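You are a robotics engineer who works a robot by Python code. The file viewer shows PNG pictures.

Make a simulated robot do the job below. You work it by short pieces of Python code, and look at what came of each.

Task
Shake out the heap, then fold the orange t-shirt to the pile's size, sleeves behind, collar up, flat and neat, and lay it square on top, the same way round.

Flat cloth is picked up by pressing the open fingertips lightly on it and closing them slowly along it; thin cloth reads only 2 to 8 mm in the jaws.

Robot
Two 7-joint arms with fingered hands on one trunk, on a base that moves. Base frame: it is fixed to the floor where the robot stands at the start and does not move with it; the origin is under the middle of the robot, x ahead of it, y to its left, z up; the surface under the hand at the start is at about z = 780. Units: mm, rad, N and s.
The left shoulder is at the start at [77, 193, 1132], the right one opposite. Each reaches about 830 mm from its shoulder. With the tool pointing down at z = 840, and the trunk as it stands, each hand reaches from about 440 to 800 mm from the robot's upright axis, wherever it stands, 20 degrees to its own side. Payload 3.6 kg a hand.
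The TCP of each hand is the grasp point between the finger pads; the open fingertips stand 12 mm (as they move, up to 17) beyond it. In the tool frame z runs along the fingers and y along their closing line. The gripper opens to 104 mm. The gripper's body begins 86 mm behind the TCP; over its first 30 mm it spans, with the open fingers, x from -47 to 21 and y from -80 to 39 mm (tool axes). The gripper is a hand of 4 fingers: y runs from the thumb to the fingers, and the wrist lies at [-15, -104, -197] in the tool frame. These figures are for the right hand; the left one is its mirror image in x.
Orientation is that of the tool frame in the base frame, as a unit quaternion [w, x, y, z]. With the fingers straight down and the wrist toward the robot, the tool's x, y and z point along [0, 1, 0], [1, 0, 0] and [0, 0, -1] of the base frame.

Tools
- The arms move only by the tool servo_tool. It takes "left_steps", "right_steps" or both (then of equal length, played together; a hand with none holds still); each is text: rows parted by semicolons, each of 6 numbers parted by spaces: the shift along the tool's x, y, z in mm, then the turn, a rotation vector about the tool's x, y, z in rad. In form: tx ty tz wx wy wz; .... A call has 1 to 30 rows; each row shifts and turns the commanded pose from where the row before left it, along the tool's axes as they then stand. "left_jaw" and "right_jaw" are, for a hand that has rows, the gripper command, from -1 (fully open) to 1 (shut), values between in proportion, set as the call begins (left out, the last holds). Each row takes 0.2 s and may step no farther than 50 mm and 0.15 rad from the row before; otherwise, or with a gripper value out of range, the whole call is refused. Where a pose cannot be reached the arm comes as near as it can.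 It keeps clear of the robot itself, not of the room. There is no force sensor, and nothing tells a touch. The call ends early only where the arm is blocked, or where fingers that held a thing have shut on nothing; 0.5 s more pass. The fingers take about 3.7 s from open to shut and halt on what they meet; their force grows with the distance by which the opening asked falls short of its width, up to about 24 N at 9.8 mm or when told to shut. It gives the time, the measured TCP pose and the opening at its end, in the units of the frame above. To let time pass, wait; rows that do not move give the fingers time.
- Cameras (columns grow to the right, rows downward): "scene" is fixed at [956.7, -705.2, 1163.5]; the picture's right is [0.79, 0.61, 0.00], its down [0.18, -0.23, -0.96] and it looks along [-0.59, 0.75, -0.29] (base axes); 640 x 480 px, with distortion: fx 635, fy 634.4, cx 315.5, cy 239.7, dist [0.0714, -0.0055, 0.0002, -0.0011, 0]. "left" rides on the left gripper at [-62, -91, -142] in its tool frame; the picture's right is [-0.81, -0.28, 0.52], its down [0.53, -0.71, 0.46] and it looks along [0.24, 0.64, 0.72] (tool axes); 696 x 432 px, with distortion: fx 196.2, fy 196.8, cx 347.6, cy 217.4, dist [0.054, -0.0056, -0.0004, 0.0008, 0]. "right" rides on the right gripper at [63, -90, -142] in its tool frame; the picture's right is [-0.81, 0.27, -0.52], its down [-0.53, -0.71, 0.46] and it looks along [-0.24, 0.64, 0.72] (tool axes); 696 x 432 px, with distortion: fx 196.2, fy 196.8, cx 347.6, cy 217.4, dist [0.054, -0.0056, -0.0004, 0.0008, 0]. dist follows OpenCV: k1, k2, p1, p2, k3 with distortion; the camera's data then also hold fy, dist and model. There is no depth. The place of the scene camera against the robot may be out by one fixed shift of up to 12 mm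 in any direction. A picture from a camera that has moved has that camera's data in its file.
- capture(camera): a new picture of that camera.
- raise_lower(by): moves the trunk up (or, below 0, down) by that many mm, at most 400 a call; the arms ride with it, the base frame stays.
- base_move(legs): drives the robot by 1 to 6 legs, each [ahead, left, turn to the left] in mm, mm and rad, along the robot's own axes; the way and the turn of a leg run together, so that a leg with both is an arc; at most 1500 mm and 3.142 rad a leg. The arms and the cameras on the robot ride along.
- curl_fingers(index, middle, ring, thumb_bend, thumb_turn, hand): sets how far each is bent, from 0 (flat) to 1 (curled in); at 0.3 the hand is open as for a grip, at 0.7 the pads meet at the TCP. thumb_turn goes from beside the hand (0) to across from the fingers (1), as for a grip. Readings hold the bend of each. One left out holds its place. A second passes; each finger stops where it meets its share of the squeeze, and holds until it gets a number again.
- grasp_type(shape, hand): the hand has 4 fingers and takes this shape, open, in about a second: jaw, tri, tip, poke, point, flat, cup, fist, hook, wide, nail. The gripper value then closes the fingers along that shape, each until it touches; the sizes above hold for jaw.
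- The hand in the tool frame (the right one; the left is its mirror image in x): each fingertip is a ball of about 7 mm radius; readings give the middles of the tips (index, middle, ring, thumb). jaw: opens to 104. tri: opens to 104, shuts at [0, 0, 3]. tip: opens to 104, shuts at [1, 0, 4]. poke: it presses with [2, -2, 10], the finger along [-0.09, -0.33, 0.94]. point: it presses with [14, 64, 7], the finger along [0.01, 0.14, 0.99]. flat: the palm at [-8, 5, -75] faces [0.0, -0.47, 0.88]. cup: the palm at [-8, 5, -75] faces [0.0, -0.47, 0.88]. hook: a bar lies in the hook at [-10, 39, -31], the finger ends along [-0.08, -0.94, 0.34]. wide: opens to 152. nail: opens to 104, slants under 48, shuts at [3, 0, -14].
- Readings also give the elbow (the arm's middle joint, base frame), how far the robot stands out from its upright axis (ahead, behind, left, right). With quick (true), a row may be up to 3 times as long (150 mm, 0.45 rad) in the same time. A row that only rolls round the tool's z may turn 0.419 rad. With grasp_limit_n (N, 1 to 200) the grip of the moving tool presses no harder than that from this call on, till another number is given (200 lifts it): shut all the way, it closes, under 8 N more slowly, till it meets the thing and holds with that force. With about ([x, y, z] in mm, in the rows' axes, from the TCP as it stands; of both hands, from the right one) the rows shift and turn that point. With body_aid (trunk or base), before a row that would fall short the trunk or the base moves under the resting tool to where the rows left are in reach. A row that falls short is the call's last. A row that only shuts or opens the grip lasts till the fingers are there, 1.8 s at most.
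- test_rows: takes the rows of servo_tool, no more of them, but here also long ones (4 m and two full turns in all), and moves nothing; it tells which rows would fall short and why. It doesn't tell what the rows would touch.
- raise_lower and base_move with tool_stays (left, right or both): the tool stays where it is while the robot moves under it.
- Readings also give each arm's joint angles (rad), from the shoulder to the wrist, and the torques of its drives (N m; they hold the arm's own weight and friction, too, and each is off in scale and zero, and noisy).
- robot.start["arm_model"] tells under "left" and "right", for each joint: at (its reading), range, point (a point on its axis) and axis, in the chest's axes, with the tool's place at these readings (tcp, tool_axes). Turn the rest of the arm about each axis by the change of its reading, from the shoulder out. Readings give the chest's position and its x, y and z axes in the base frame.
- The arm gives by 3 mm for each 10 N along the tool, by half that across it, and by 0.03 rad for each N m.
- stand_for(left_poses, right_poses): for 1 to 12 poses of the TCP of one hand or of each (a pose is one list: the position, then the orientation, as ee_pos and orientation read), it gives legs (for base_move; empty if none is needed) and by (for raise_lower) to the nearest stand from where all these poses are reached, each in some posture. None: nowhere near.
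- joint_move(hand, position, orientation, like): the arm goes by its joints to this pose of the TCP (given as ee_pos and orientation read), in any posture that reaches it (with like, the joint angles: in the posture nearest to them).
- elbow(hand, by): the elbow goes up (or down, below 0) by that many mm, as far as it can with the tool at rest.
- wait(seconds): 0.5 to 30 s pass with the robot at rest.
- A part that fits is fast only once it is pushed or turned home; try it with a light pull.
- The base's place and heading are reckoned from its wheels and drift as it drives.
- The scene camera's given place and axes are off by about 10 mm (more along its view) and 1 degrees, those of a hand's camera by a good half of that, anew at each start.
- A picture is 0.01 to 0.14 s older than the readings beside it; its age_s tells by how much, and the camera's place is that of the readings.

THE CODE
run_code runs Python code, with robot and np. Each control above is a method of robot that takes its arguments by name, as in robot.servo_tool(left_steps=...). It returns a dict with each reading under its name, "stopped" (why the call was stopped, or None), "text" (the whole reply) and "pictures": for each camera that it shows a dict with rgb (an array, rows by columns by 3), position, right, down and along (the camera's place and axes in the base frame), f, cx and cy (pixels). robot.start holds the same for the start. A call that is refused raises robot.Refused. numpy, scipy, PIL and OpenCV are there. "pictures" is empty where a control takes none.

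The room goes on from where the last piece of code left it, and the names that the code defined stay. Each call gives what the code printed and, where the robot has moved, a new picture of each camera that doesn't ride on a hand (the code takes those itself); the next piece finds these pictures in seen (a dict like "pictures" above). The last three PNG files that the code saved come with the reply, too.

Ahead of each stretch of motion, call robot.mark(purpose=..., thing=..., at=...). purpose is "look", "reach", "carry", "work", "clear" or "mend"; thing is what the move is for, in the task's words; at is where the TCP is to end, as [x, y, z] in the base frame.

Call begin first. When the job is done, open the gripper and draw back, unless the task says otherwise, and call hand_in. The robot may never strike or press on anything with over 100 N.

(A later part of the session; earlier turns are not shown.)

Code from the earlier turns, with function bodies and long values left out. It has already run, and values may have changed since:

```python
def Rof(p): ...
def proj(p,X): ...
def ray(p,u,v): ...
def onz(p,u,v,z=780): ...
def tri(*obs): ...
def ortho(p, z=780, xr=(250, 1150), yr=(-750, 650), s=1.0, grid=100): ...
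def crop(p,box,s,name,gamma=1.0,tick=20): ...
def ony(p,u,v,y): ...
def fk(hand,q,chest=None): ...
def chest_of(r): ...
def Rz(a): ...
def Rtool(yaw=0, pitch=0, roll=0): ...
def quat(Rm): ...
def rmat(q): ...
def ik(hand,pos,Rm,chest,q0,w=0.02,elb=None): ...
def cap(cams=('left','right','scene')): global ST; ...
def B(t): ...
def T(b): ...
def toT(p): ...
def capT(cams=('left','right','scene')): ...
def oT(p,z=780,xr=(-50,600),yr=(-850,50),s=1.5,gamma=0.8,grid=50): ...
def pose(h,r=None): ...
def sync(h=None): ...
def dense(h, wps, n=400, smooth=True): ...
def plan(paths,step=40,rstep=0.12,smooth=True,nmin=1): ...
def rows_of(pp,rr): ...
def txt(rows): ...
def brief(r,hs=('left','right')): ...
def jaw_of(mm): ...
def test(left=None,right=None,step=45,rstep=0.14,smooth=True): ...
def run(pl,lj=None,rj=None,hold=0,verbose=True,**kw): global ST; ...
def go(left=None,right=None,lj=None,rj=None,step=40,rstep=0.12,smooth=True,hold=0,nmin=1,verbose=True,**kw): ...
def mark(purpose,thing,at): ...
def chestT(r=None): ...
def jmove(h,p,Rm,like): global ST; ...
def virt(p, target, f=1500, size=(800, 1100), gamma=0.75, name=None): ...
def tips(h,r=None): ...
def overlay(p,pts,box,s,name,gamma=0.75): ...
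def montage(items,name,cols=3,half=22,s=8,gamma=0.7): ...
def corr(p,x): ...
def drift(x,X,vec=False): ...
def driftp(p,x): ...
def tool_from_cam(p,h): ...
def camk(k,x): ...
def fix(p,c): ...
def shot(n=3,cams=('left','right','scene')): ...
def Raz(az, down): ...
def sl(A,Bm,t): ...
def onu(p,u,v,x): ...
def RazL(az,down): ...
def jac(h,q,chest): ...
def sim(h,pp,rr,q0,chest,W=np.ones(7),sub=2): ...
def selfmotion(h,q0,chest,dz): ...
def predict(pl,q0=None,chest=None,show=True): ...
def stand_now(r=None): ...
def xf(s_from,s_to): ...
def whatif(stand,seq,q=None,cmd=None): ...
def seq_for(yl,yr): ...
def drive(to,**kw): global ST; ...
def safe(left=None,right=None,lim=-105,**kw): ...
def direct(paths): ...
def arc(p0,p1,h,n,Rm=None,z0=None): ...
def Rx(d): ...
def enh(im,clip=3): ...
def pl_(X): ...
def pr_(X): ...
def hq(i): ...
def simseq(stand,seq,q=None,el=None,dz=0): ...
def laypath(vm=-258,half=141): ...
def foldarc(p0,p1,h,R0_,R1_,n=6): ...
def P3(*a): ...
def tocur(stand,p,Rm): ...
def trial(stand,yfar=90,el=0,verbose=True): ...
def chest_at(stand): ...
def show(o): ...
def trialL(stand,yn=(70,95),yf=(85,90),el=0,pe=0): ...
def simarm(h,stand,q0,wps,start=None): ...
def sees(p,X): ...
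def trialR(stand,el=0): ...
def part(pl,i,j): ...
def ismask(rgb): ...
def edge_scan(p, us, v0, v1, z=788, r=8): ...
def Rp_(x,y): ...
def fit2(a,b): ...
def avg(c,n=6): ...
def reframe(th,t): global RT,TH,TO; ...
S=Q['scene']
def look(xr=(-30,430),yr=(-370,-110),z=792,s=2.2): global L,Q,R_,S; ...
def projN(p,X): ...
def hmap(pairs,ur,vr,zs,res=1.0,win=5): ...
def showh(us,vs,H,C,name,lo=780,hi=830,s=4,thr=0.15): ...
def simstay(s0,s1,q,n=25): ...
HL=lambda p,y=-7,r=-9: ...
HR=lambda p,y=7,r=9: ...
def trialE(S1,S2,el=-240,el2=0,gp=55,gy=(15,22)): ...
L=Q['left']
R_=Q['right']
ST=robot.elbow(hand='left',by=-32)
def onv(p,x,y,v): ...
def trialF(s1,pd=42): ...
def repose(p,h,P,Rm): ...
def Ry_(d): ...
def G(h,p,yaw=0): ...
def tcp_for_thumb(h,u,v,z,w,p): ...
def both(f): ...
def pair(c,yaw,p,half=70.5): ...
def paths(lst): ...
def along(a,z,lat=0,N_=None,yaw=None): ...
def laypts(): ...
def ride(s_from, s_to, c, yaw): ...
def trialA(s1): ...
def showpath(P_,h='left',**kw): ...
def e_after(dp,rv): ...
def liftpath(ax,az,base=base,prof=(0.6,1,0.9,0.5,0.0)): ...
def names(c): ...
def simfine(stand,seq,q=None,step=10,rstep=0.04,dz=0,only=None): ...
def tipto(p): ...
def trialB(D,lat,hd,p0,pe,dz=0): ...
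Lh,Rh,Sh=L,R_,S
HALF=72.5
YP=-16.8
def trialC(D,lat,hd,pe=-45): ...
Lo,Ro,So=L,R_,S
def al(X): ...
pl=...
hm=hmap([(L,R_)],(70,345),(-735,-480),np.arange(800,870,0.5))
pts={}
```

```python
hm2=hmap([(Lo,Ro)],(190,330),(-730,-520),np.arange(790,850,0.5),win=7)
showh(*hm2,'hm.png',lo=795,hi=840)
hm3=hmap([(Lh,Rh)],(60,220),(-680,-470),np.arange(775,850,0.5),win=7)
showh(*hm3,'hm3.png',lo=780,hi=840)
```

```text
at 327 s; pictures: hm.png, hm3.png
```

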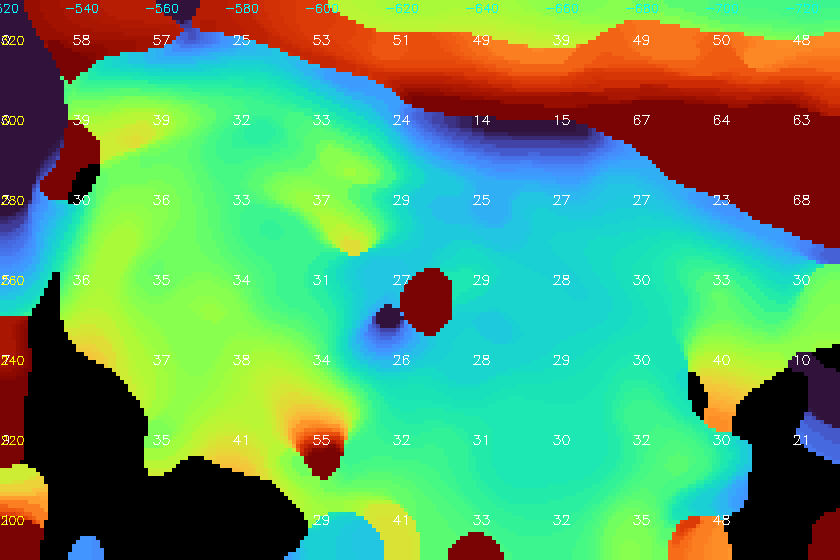

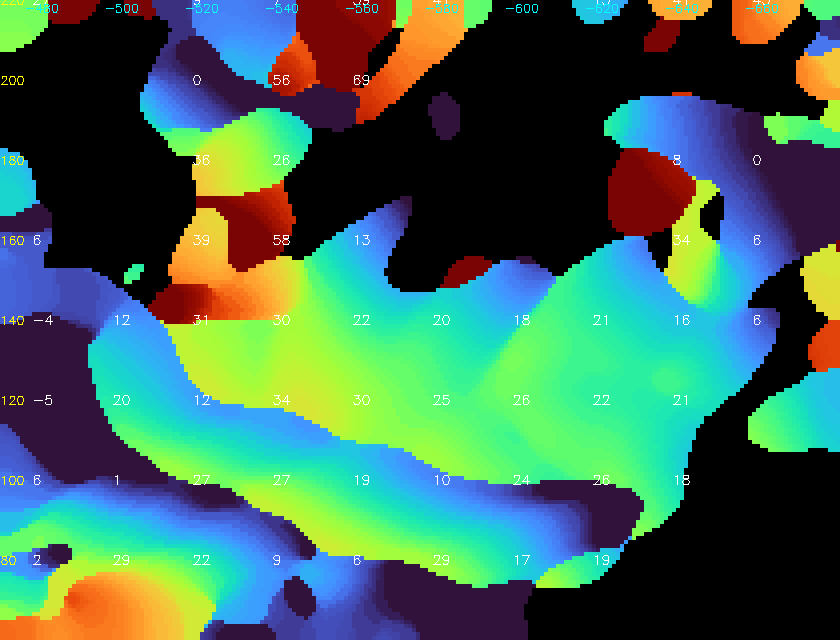

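```python
def flatpair(a,zplane,p=28,toe=16,half=58,lat=-6):
    # zplane: height of the palm's face
    out={}
    for h,sg in [('left',1),('right',-1)]:
        Rm=Rtool(YP-sg*toe,p)
        palm=np.array([8*sg,5,-75.])
        Pp=along(a,zplane,lat+sg*half)
        out[h]=(Pp-Rm@palm,Rm)
    return out
s0=stand_now()
seq=[('over',paths([flatpair(90,990,p=0,toe=10,half=100),flatpair(35,900,p=26,half=75)])),('press',paths([flatpair(30,825,p=32,half=72)])),('roll',paths([flatpair(30,822,p=26,half=72)])),
     ('up',paths([flatpair(40,870,p=28,half=72),flatpair(85,870,p=30,half=72),flatpair(90,822,p=28,half=72)])),('away',paths([flatpair(60,950,p=20,half=100)]))]
simfine(s0,seq)
for h,(P,Rm) in flatpair(30,825,half=72).items():
    sg=1 if h=='left' else -1
    print(h,'tcp',al(P),'cam',al(P+Rm@np.array([-63*sg,-90,-142])),'wrist',al(P+Rm@np.array([15*sg,-104,-197])))
```

```text
over left err 0.0 ev -139 E [  46. -139.  968.] q [ 1.21  0.9  -1.34  2.39 -0.19 -1.2   1.32]
   over right err 0.0 ev -895 E [-167. -926.  960.] q [ 1.28  0.79 -1.42  2.36 -0.2  -1.29  1.33]
   press left err 0.0 ev -139 E [  17. -144.  934.] q [ 1.04  0.84 -1.39  2.16 -0.59 -1.03  1.51]
   press right err 0.0 ev -908 E [-190. -908.  927.] q [ 1.12  0.75 -1.49  2.14 -0.58 -1.12  1.52]
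   roll left err 0.0 ev -145 E [  25. -146.  940.] q [ 1.08  0.84 -1.4   2.19 -0.42 -1.06  1.43]
   roll right err 0.0 ev -909 E [-183. -910.  933.] q [ 1.15  0.75 -1.49  2.16 -0.42 -1.15  1.45]
   up left err 0.0 ev -142 E [  44. -166.  941.] q [ 1.16  0.78 -1.36  2.01 -0.36 -0.94  1.43]
   up right err 0.0 ev -905 E [-159. -905.  938.] q [ 1.23  0.71 -1.44  1.99 -0.36 -1.01  1.46]
   away left err 0.0 ev -126 E [  67. -126. 1016.] q [ 1.42  0.99 -1.27  2.42  0.21 -1.22  1.22]
   away right err 0.0 ev -909 E [-156. -949. 1009.] q [ 1.48  0.88 -1.33  2.4   0.19 -1.3   1.25]
left tcp [ 57.4  49.8 756.4] cam [-100.4   29.5  839.6] wrist [-115.6  115.   881.5]
right tcp [ 57.4 -61.8 756.4] cam [-100.4  -41.5  839.6] wrist [-115.6 -127.   881.5]
at 327 s; pictures: none, as the robot has not moved
```

```python
mark('work','press the folded t-shirt flat',along(57,756,-12))
for h in ['left','right']:
    r=robot.grasp_type(shape='flat',hand=h); ST.update(r)
for h in ['left','right']:
    P,Rm=pose(h); print(h,((tips(h)-P)@Rm).round(1),ST[h+'_bend'])
def flatpair(a,zplane,p=28,toe=16,half=72,lat=-12,dy=4):
    out={}
    for h,sg in [('left',1),('right',-1)]:
        Rm=Rtool(YP+dy-sg*toe,p)
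        palm=np.array([8*sg,5,-75.])
        Pp=along(a,zplane,lat)+Rz(np.radians(YP+dy))@np.array([0,sg*half,0])
        out[h]=(Pp-Rm@palm,Rm)
    return out
pl=safe(**paths([flatpair(110,985,p=2,toe=10,half=100,lat=-6),flatpair(38,905,p=28,half=76)]),step=25,rstep=0.1,lim=-115)
for h in ['left','right']:
    P,Rm=pose(h); tt=(tips(h)-P)@Rm
    print(h,'lowest tip on the way',[int(min((p_+R_m@x)[2] for x in tt)) for p_,R_m in zip(*pl[h])])
```

```text
left [[-12.   95.6 -23.9]
 [ 10.8 106.1 -20.7]
 [ 31.4  97.4 -23.8]
 [-41.4  55.2 -46.6]] [0.0, 0.0, 0.0, 0.32, 0.0]
right [[ 11.4  91.8 -20.1]
 [ -9.8 101.5 -14.2]
 [-32.   91.3 -16.7]
 [ 44.1  55.6 -46.9]] [0.05, 0.04, 0.06, 0.33, 0.16]
left rows 12 elbow v max -153.0 z min 965.0 end [  55. -153.  965.] wrist v max -440.0 err 0.0 q [ 1.25  0.85 -1.41  2.39 -0.26 -1.32  1.39]
right rows 12 elbow v max -898.0 z min 959.0 end [-186. -932.  959.] wrist v max -685.0 err 0.0 q [ 1.21  0.84 -1.31  2.35 -0.19 -1.14  1.26]
left lowest tip on the way [893, 900, 907, 914, 920, 925, 930, 934, 936, 933, 926, 915, 902]
right lowest tip on the way [888, 896, 902, 909, 914, 919, 924, 927, 929, 926, 918, 906, 894]
at 328 s; pictures: scene
```

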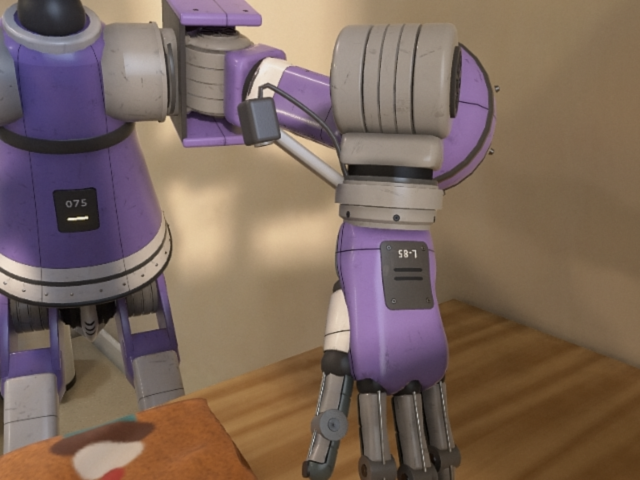

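```python
r=run(pl)
for h in ['left','right']: print(h,[al(x) for x in tips(h)])
look(xr=(30,380),yr=(-780,-420),z=840,s=2)
crop(S,(0,240,400,480),3,'sc.png',0.8)
```

```text
left T [ 174.  -542.5  836.9] err [-0.3  0.2  0.5] 0.005 open 0.0 elbow [  55. -154.  964.] q [ 1.25  0.85 -1.4   2.4  -0.27 -1.32  1.38]
right T [ 148.  -659.6  836.5] err [ 0.1 -0.2  0.1] 0.002 open 0.0 elbow [-185. -933.  961.] q [ 1.23  0.85 -1.33  2.35 -0.19 -1.14  1.27]
t 331.3 stopped None trunk [-366.0, 170.0]
left [array([129.8,  22.6, 902.9]), array([145. ,  42.7, 905.2]), array([141.2,  65.4, 904.4]), array([ 79.1,   4.4, 904.1])]
right [array([134.3, -34.2, 903.5]), array([153.1, -51.8, 902.2]), array([152.4, -75.6, 904.6]), array([ 83.3, -22.7, 904.8])]
at 331 s; pictures: scene, top.png, lr.png, sc.png
```

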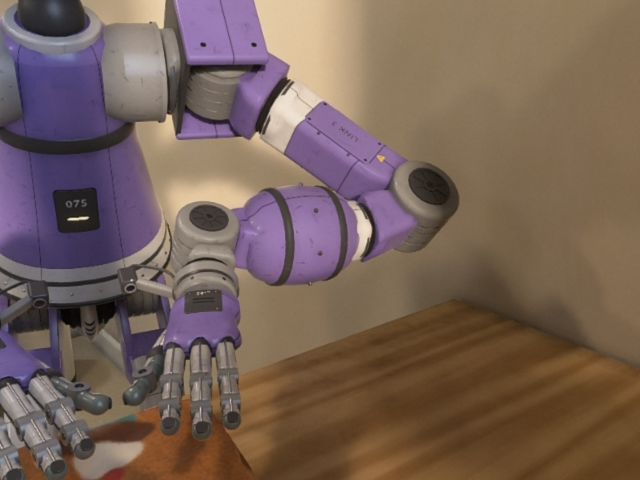

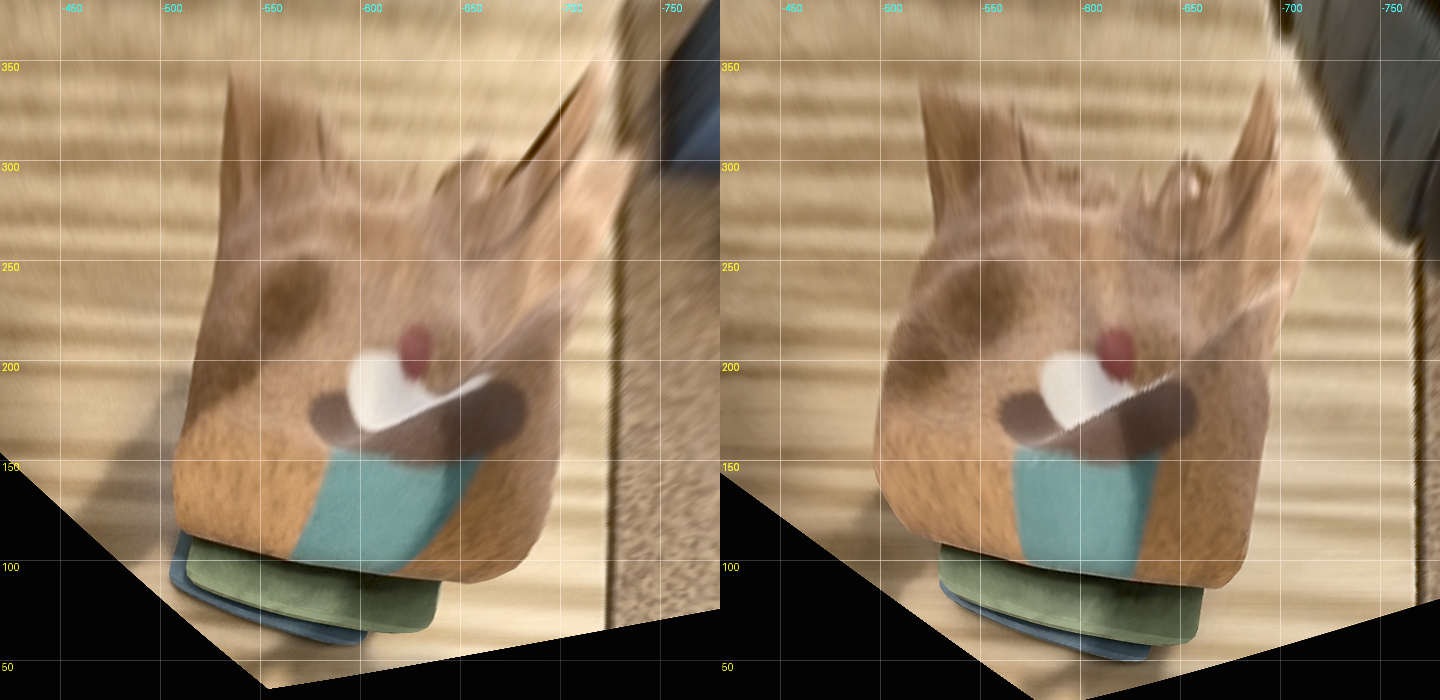

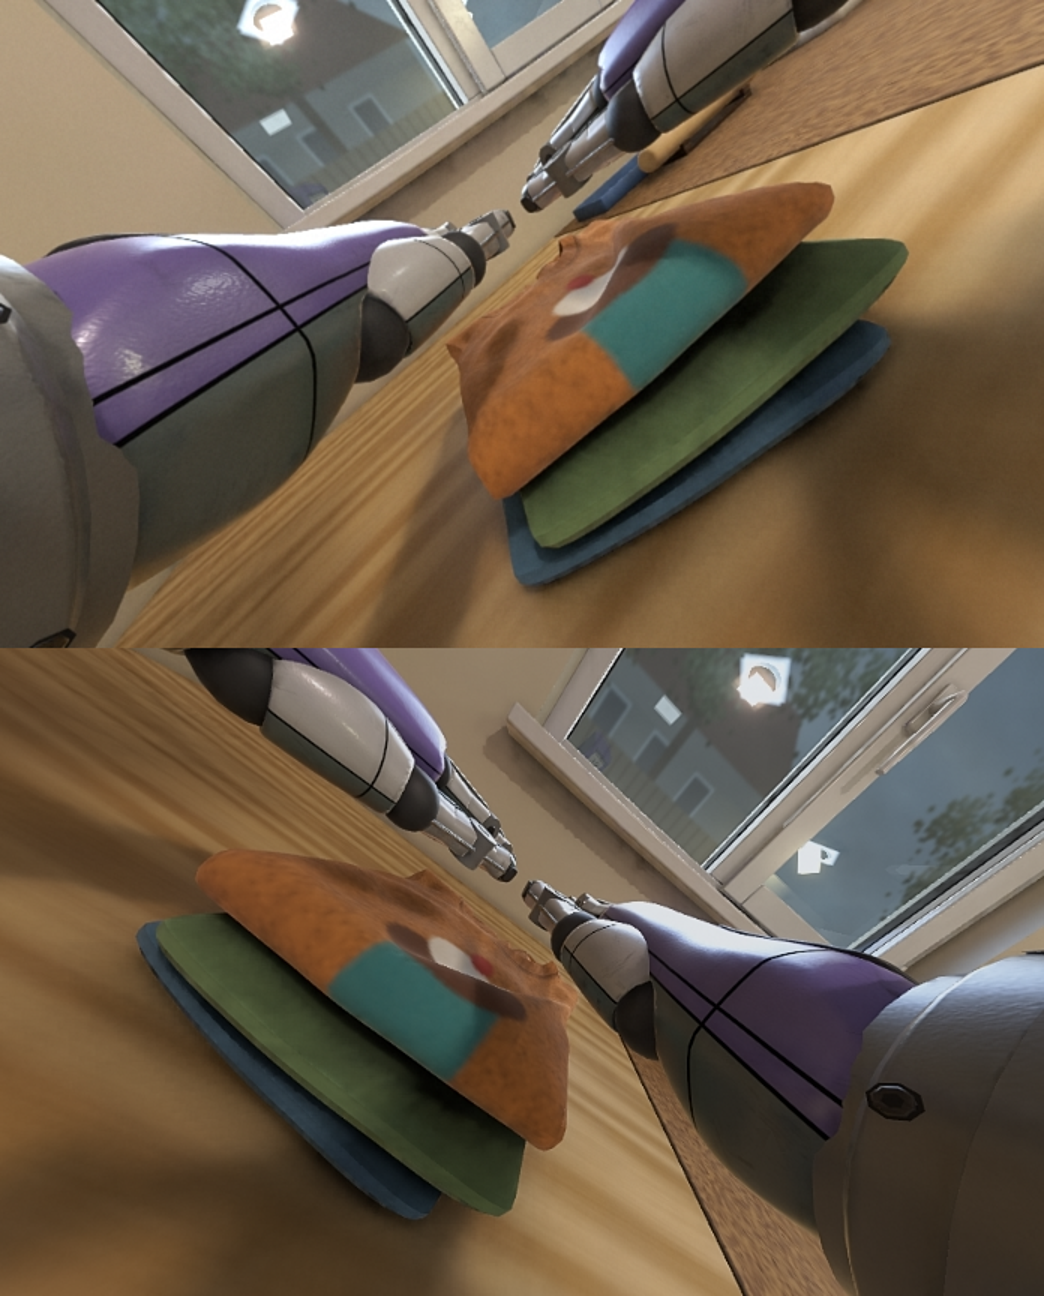

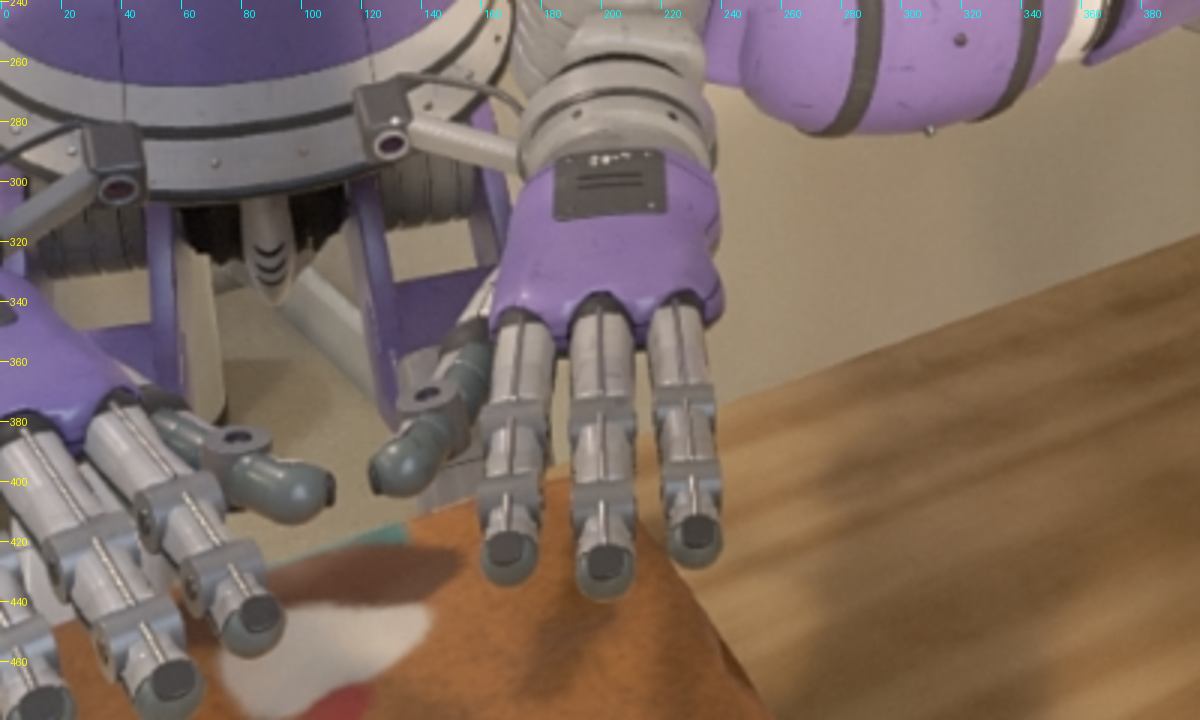

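```python
for n,a,b in [('teal top L',(583,329),(381,941-648)),('teal top R',(676,240),(496,1017-648)),('teal bot L',(636,390),(328,990-648)),('teal bot R',(748,287),(449,1080-648)),('NL',(497,497),(197,876-648)),('NR',(832,195),(556,1149-648)),('gNL',(541,547),(158,935-648)),('gNR',(906,248),(508,1215-648)),('bNL',(527,586),(137,937-648)),('bNR',(888,342),(420,1218-648)),('red',(581,283),(482,965-648))]:
    X,e=tri((L,a[0]/1.5,a[1]/1.5),(R_,b[0]/1.5,b[1]/1.5)); print(n,al(X),e)
virt(L,along(40,830,-10),f=900,size=(500,1000),name='a.png')
virt(R_,along(40,830,-10),f=900,size=(500,1000),name='b.png')
```

```text
teal top L [ 22.9   6.  855.1] [0.8, 0.8]
teal top R [ 39.6 -50.8 854.3] [0.1, 0.1]
teal bot L [  7.7   5.5 830.9] [0.2, 0.2]
teal bot R [ 17.3 -53.8 830.1] [0.0, 0.0]
NL [  1.6  67.8 836.2] [0.1, 0.1]
NR [  30.  -107.7  831.8] [0.3, 0.3]
gNL [ -2.6  68.5 808.4] [1.3, 1.3]
gNR [  11.6 -106.3  807.6] [0.2, 0.2]
bNL [  2.7  87.2 790.8] [0.8, 0.8]
bNR [  3.2 -80.8 784.3] [0.2, 0.2]
red [ 92.8 -18.7 846.5] [0.5, 0.5]
at 331 s; pictures: a.png, b.png
```

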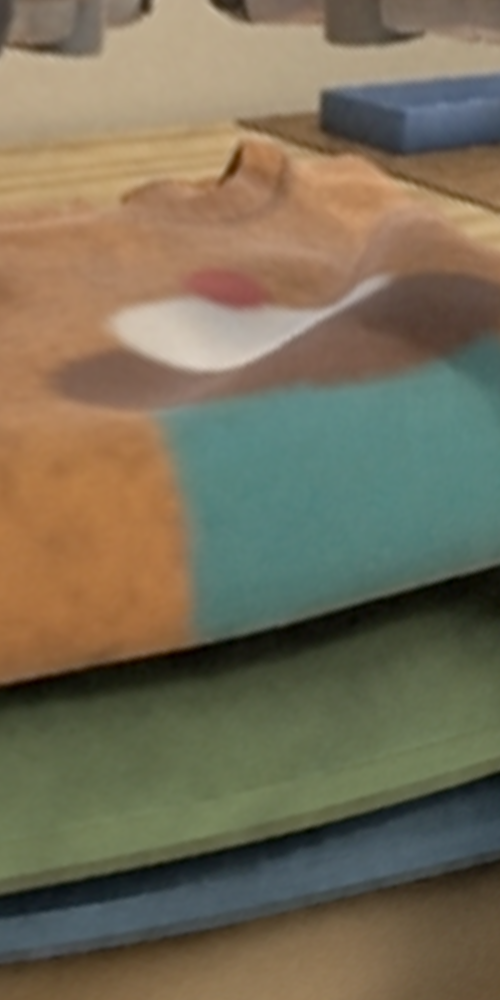

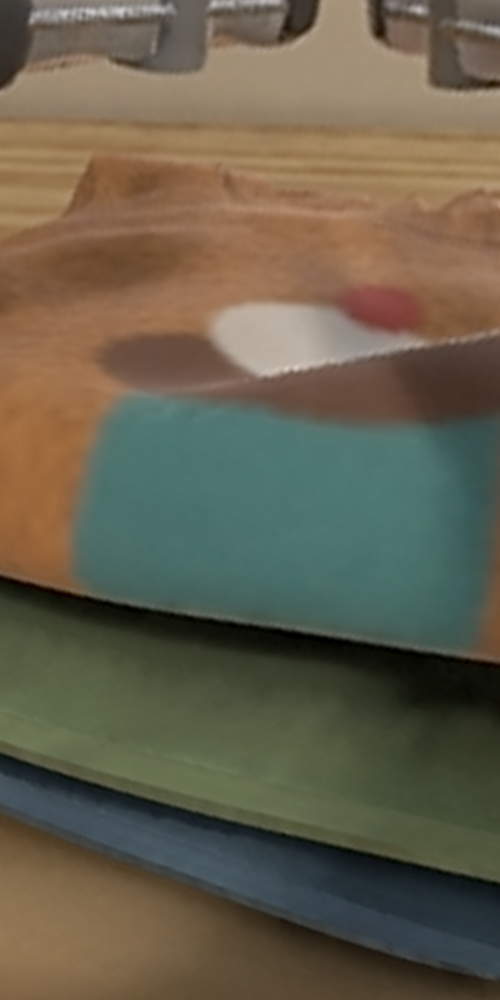

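```python
pl=safe(**paths([flatpair(30,868,p=32,half=75,lat=-16),flatpair(30,834,p=32,half=75,lat=-16)]),step=14,rstep=0.1,lim=-115)
r=run(pl)
for h in ['left','right']: print(h,[al(x) for x in tips(h)])
look(xr=(30,380),yr=(-780,-420),z=825,s=2)
```

```text
left rows 5 elbow v max -154.0 z min 934.0 end [  30. -158.  934.] wrist v max -441.0 err 0.0 q [ 1.11  0.8  -1.48  2.2  -0.58 -1.19  1.54]
right rows 5 elbow v max -919.0 z min 933.0 end [-211. -919.  933.] wrist v max -685.0 err 0.0 q [ 1.06  0.82 -1.37  2.16 -0.53 -0.97  1.44]
left T [ 168.7 -548.7  772.9] err [-0.7 -1.2  5.2] 0.008 open 0.0 elbow [  30. -158.  935.] q [ 1.1   0.8  -1.48  2.2  -0.57 -1.2   1.54]
right T [ 143.5 -658.5  771.9] err [-0.5  1.1  4.2] 0.006 open 0.0 elbow [-214. -917.  931.] q [ 1.04  0.82 -1.35  2.17 -0.52 -0.96  1.43]
t 332.8 stopped None trunk [-366.0, 170.0]
left [array([121.8,  16.7, 846.1]), array([137. ,  37.1, 846.7]), array([133.3,  59.8, 845.1]), array([ 7.190e+01, -4.000e-01,  8.431e+02])]
right [array([125. , -36.2, 844. ]), array([143.9, -53.8, 843.5]), array([143.1, -77.6, 845. ]), array([ 73.9, -24.9, 842.3])]
at 334 s; pictures: scene, top.png, lr.png
```

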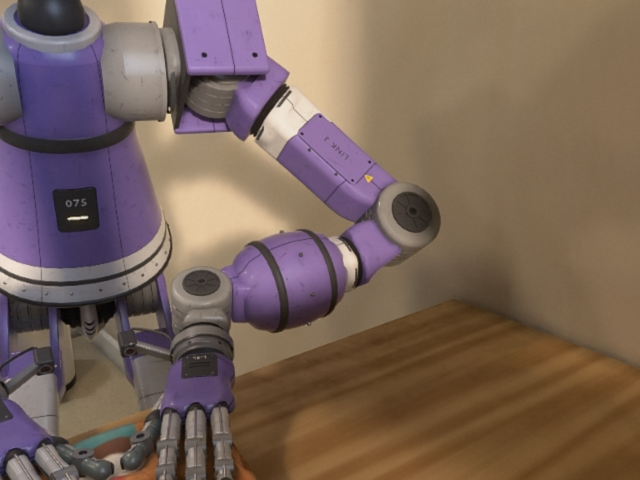

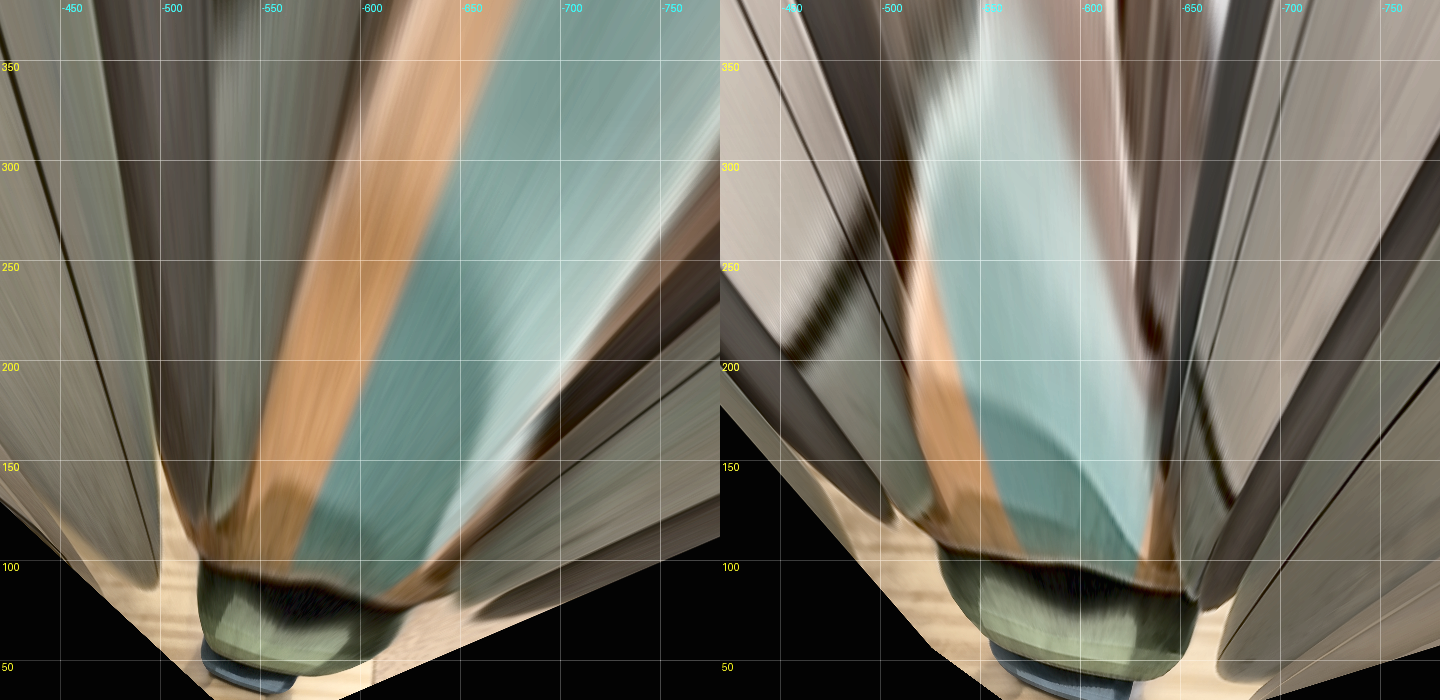

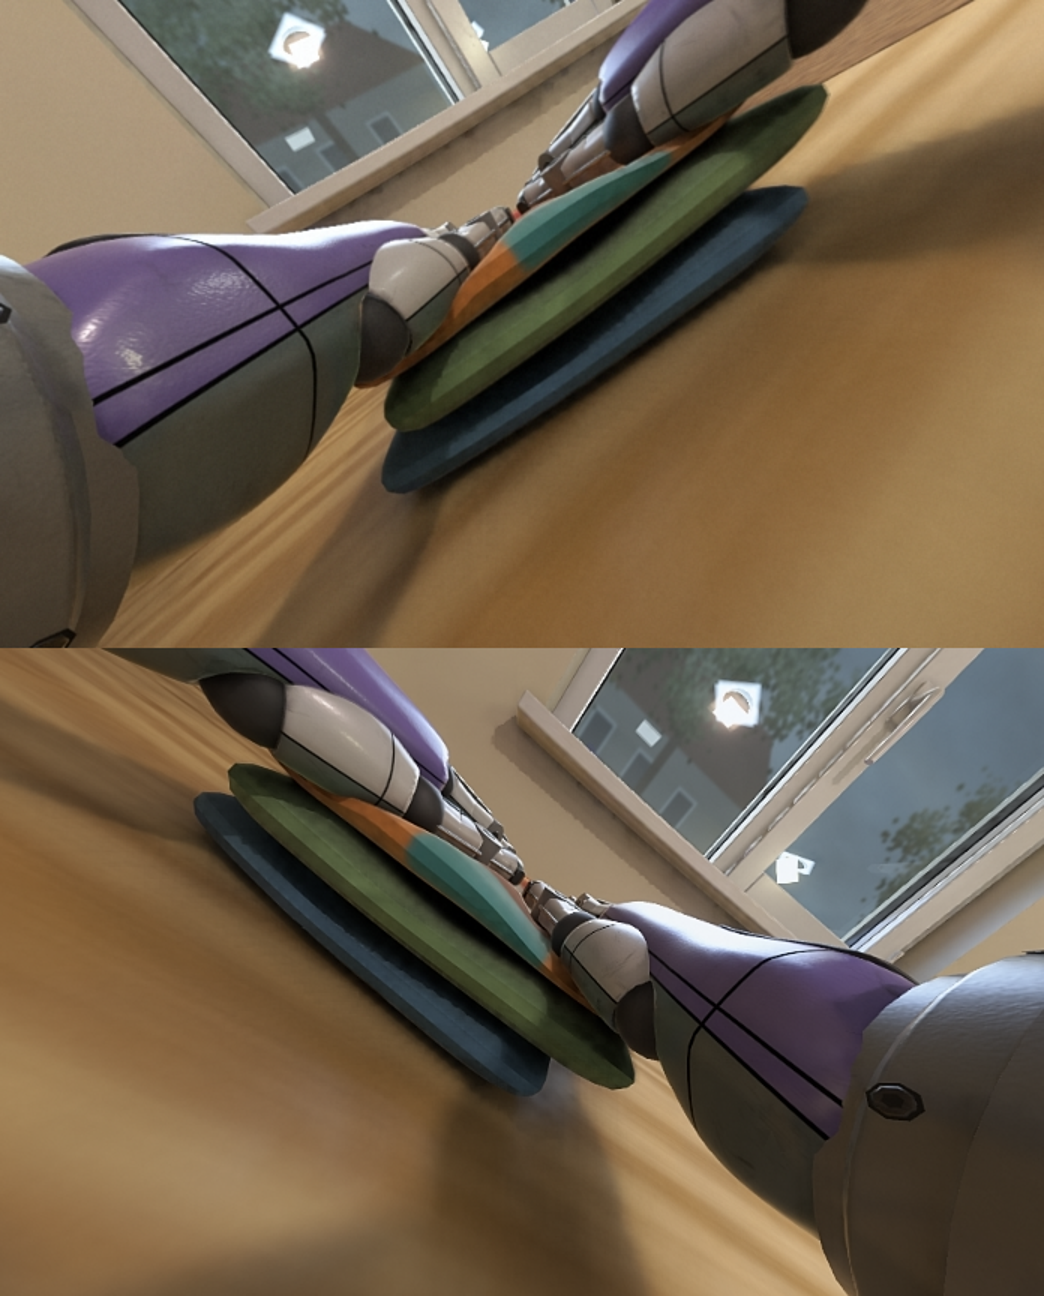

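```python
pl=safe(**paths([flatpair(33,836,p=24,half=75,lat=-16)]),step=14,rstep=0.05,lim=-115)
r=run(pl,hold=1)
for h in ['left','right']: print(h,[al(x) for x in tips(h)])
look(xr=(30,380),yr=(-780,-420),z=825,s=2)
```

```text
left rows 3 elbow v max -158.0 z min 937.0 end [  39. -160.  943.] wrist v max -443.0 err 0.0 q [ 1.16  0.8  -1.46  2.23 -0.35 -1.23  1.45]
right rows 3 elbow v max -919.0 z min 934.0 end [-200. -922.  942.] wrist v max -686.0 err 0.0 q [ 1.12  0.82 -1.36  2.2  -0.28 -1.03  1.31]
left T [ 163.8 -545.8  772.4] err [-0.2 -2.1  6.9] 0.027 open 0.0 elbow [  42. -160.  944.] q [ 1.17  0.81 -1.48  2.25 -0.37 -1.24  1.47]
right T [ 137.8 -659.8  771.4] err [0.5 1.3 5.9] 0.024 open 0.0 elbow [-200. -924.  943.] q [ 1.12  0.83 -1.37  2.21 -0.31 -1.03  1.33]
t 334.8 stopped None trunk [-366.0, 170.0]
left [array([124.2,  16.2, 837.9]), array([141.1,  36.5, 836.5]), array([134.2,  60.5, 836.4]), array([ 73.8,  -2.9, 838.5])]
right [array([127.9, -35.1, 837.2]), array([146.4, -52.4, 835.3]), array([144.7, -77.7, 836.4]), array([ 75.3, -24.1, 838. ])]
at 336 s; pictures: scene, top.png, lr.png
```

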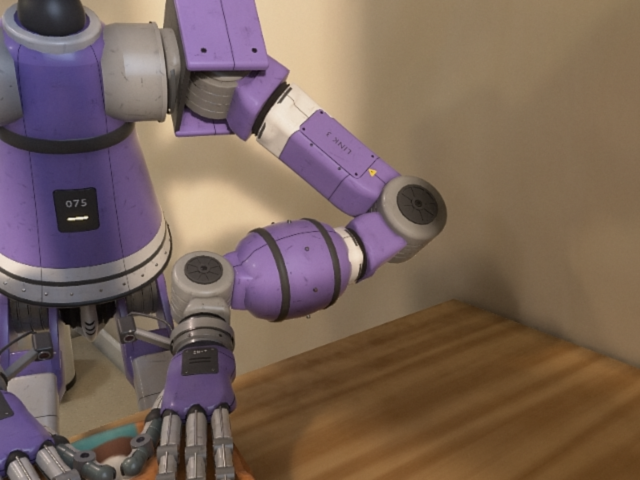

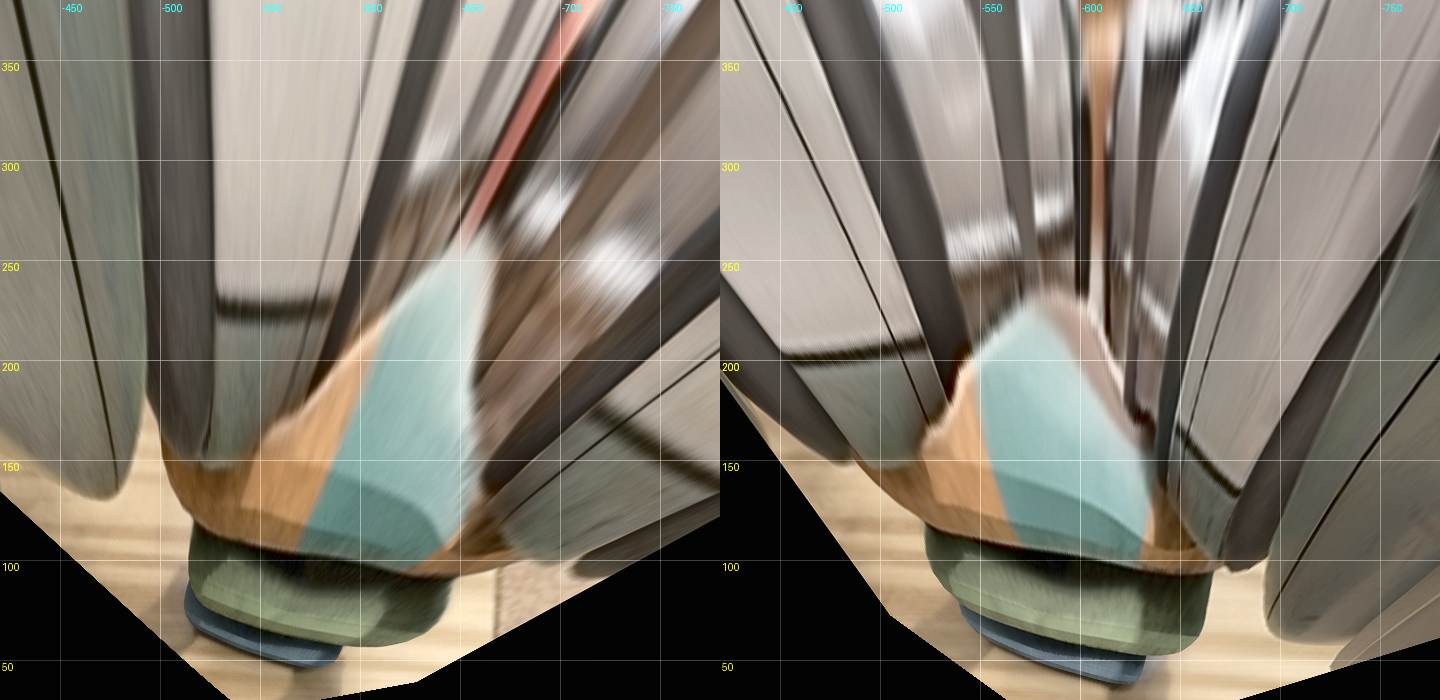

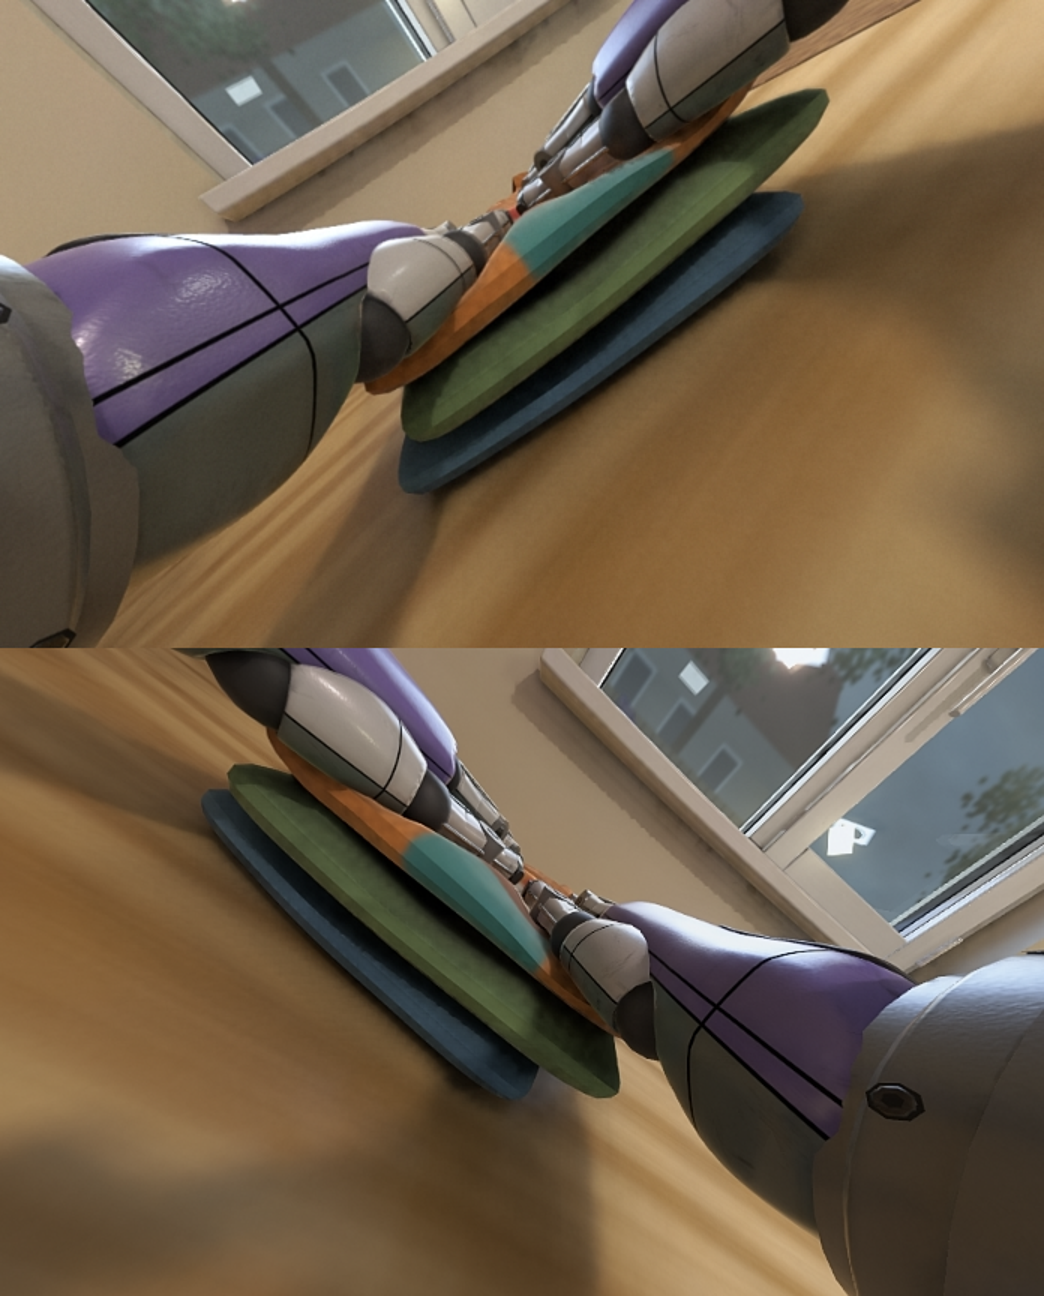

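```python
pl=safe(**paths([flatpair(33,860,p=25,half=75,lat=-16),flatpair(38,905,p=28,half=76)]),step=16,rstep=0.1,lim=-115)
r=run(pl,hold=2)
look(xr=(30,380),yr=(-780,-420),z=840,s=2)
crop(S,(0,300,320,480),4,'sc.png',0.8)
```

```text
left rows 5 elbow v max -153.0 z min 948.0 end [  55. -153.  966.] wrist v max -440.0 err 0.0 q [ 1.26  0.85 -1.42  2.39 -0.26 -1.32  1.39]
right rows 5 elbow v max -926.0 z min 947.0 end [-186. -932.  961.] wrist v max -685.0 err 0.0 q [ 1.22  0.84 -1.32  2.34 -0.19 -1.13  1.27]
left T [ 174.6 -542.6  836.9] err [0.2 0.1 0.5] 0.002 open 96.0 elbow [  56. -153.  967.] q [ 1.26  0.85 -1.42  2.39 -0.26 -1.32  1.39]
right T [ 147.7 -659.9  836.8] err [-0.2 -0.5  0.4] 0.003 open 96.0 elbow [-185. -933.  961.] q [ 1.22  0.85 -1.33  2.35 -0.19 -1.14  1.27]
t 337.1 stopped None trunk [-366.0, 170.0]
at 337 s; pictures: scene, top.png, lr.png, sc.png
```

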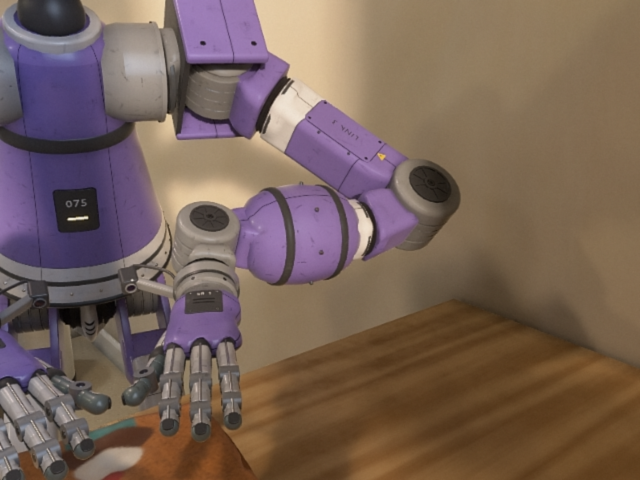

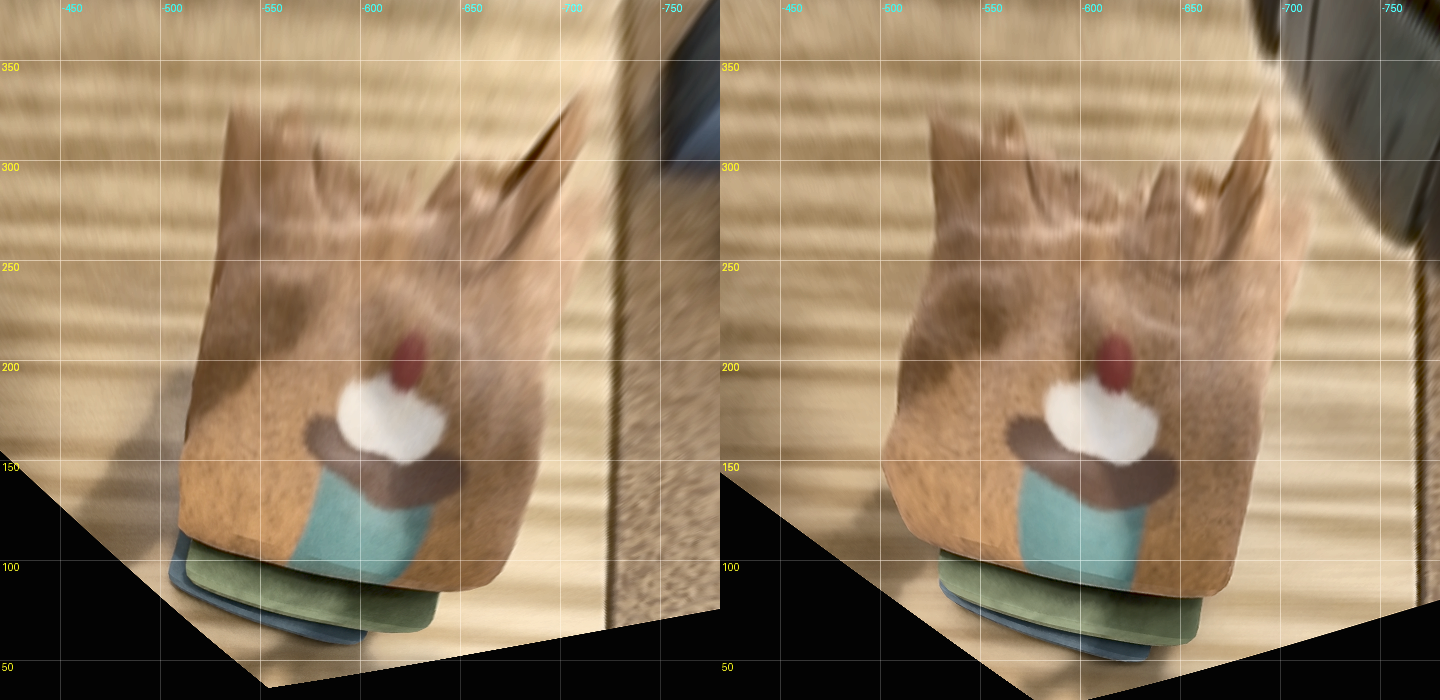

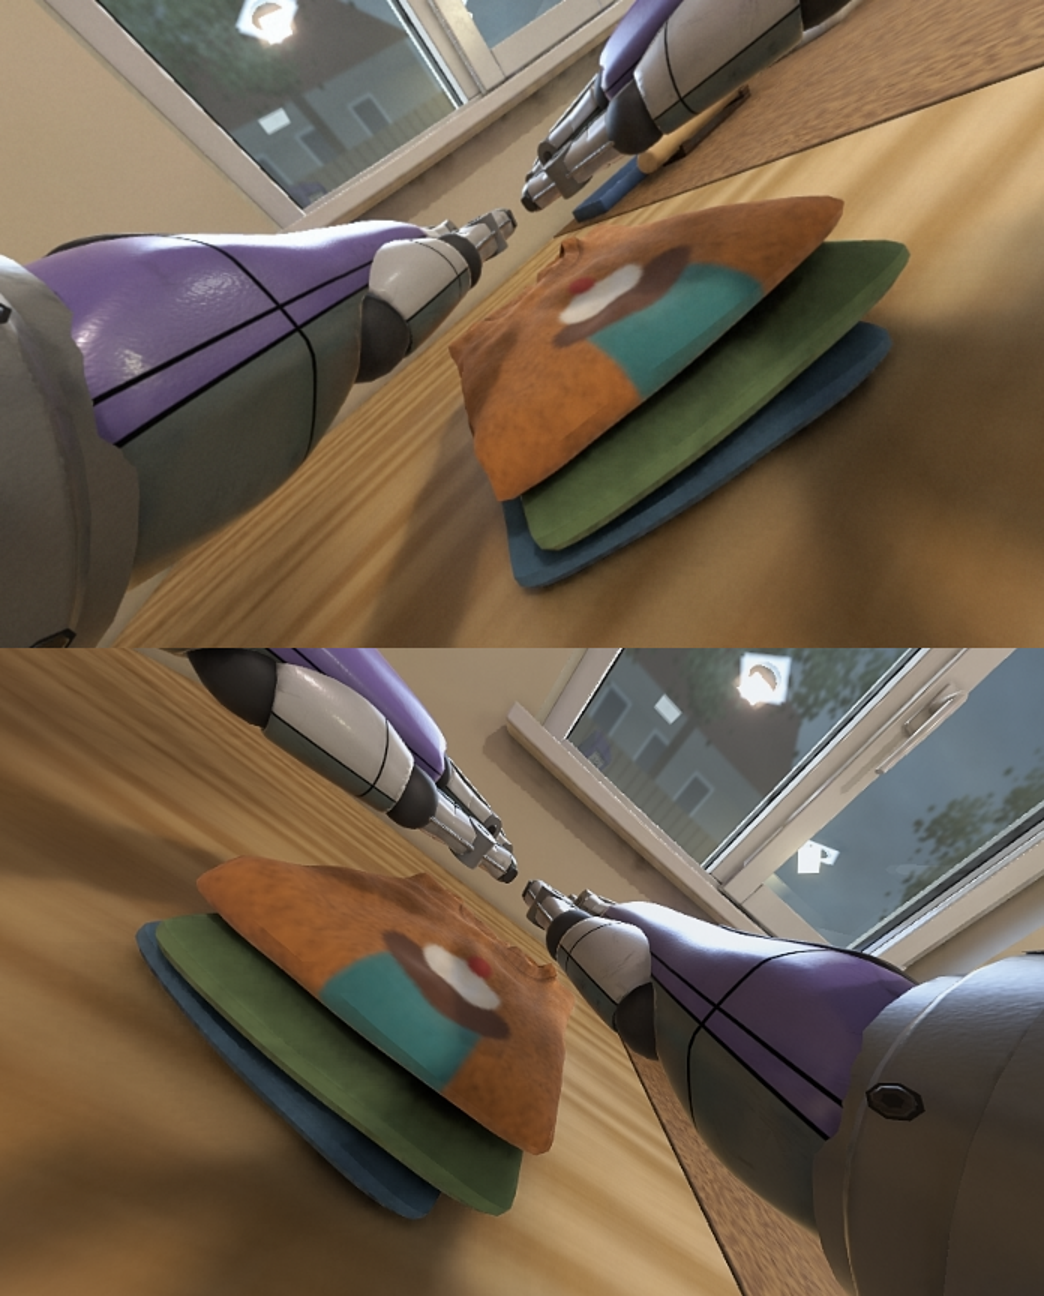

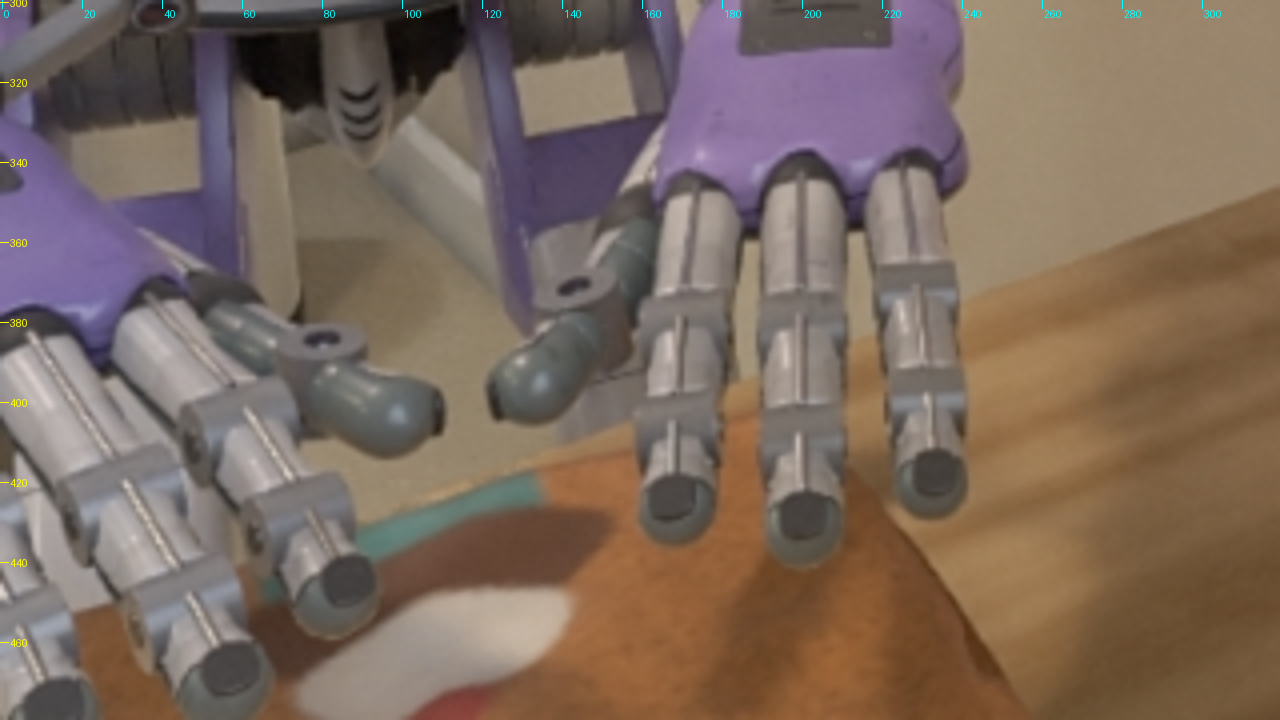

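```python
for n,a,b in [('teal top L',(589,338),(387,951-648)),('teal top R',(689,266),(480,1036-648)),('teal bot L',(642,399),(320,996-648)),('teal bot R',(763,293),(443,1091-648)),('NL',(501,499),(197,880-648)),('NR',(842,205),(549,1154-648)),('red',(581,285),(481,967-648)),('white',(601,294),(462,977-648)),('shL',(450,348),(421,874-648)),('neckR',(563,240),(553,963-648)),('gNL',(541,549),(158,935-648)),('gNR',(908,250),(508,1215-648))]:
    X,e=tri((L,a[0]/1.5,a[1]/1.5),(R_,b[0]/1.5,b[1]/1.5)); print(n,al(X),e)
hm=hmap([(L,R_)],(70,345),(-735,-480),np.arange(815,865,0.5),win=7)
showh(*hm,'hm.png',lo=815,hi=860)
a_=virt(L,along(80,835,-10),f=800,size=(1100,500),name='a.png')
b_=virt(R_,along(80,835,-10),f=800,size=(1100,500),name='b.png')
```

```text
teal top L [ 29.9   5.5 847.9] [0.1, 0.1]
teal top R [ 40.2 -50.9 840.5] [0.2, 0.2]
teal bot L [  6.2   6.  827.8] [0.1, 0.1]
teal bot R [ 14.1 -55.2 827.1] [0.0, 0.0]
NL [  1.5  67.1 835. ] [0.0, 0.0]
NR [  27.9 -107.2  828.2] [0.4, 0.4]
red [ 95.4 -18.7 844.4] [0.1, 0.1]
white [ 69.2 -19.2 842.9] [0.1, 0.1]
shL [156.4  87.1 848.1] [0.7, 0.7]
neckR [196.8 -50.4 853.5] [0.5, 0.5]
gNL [ -2.4  68.8 808. ] [1.3, 1.3]
gNR [  12.1 -107.1  806.6] [0.4, 0.4]
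at 337 s; pictures: hm.png, a.png, b.png
```

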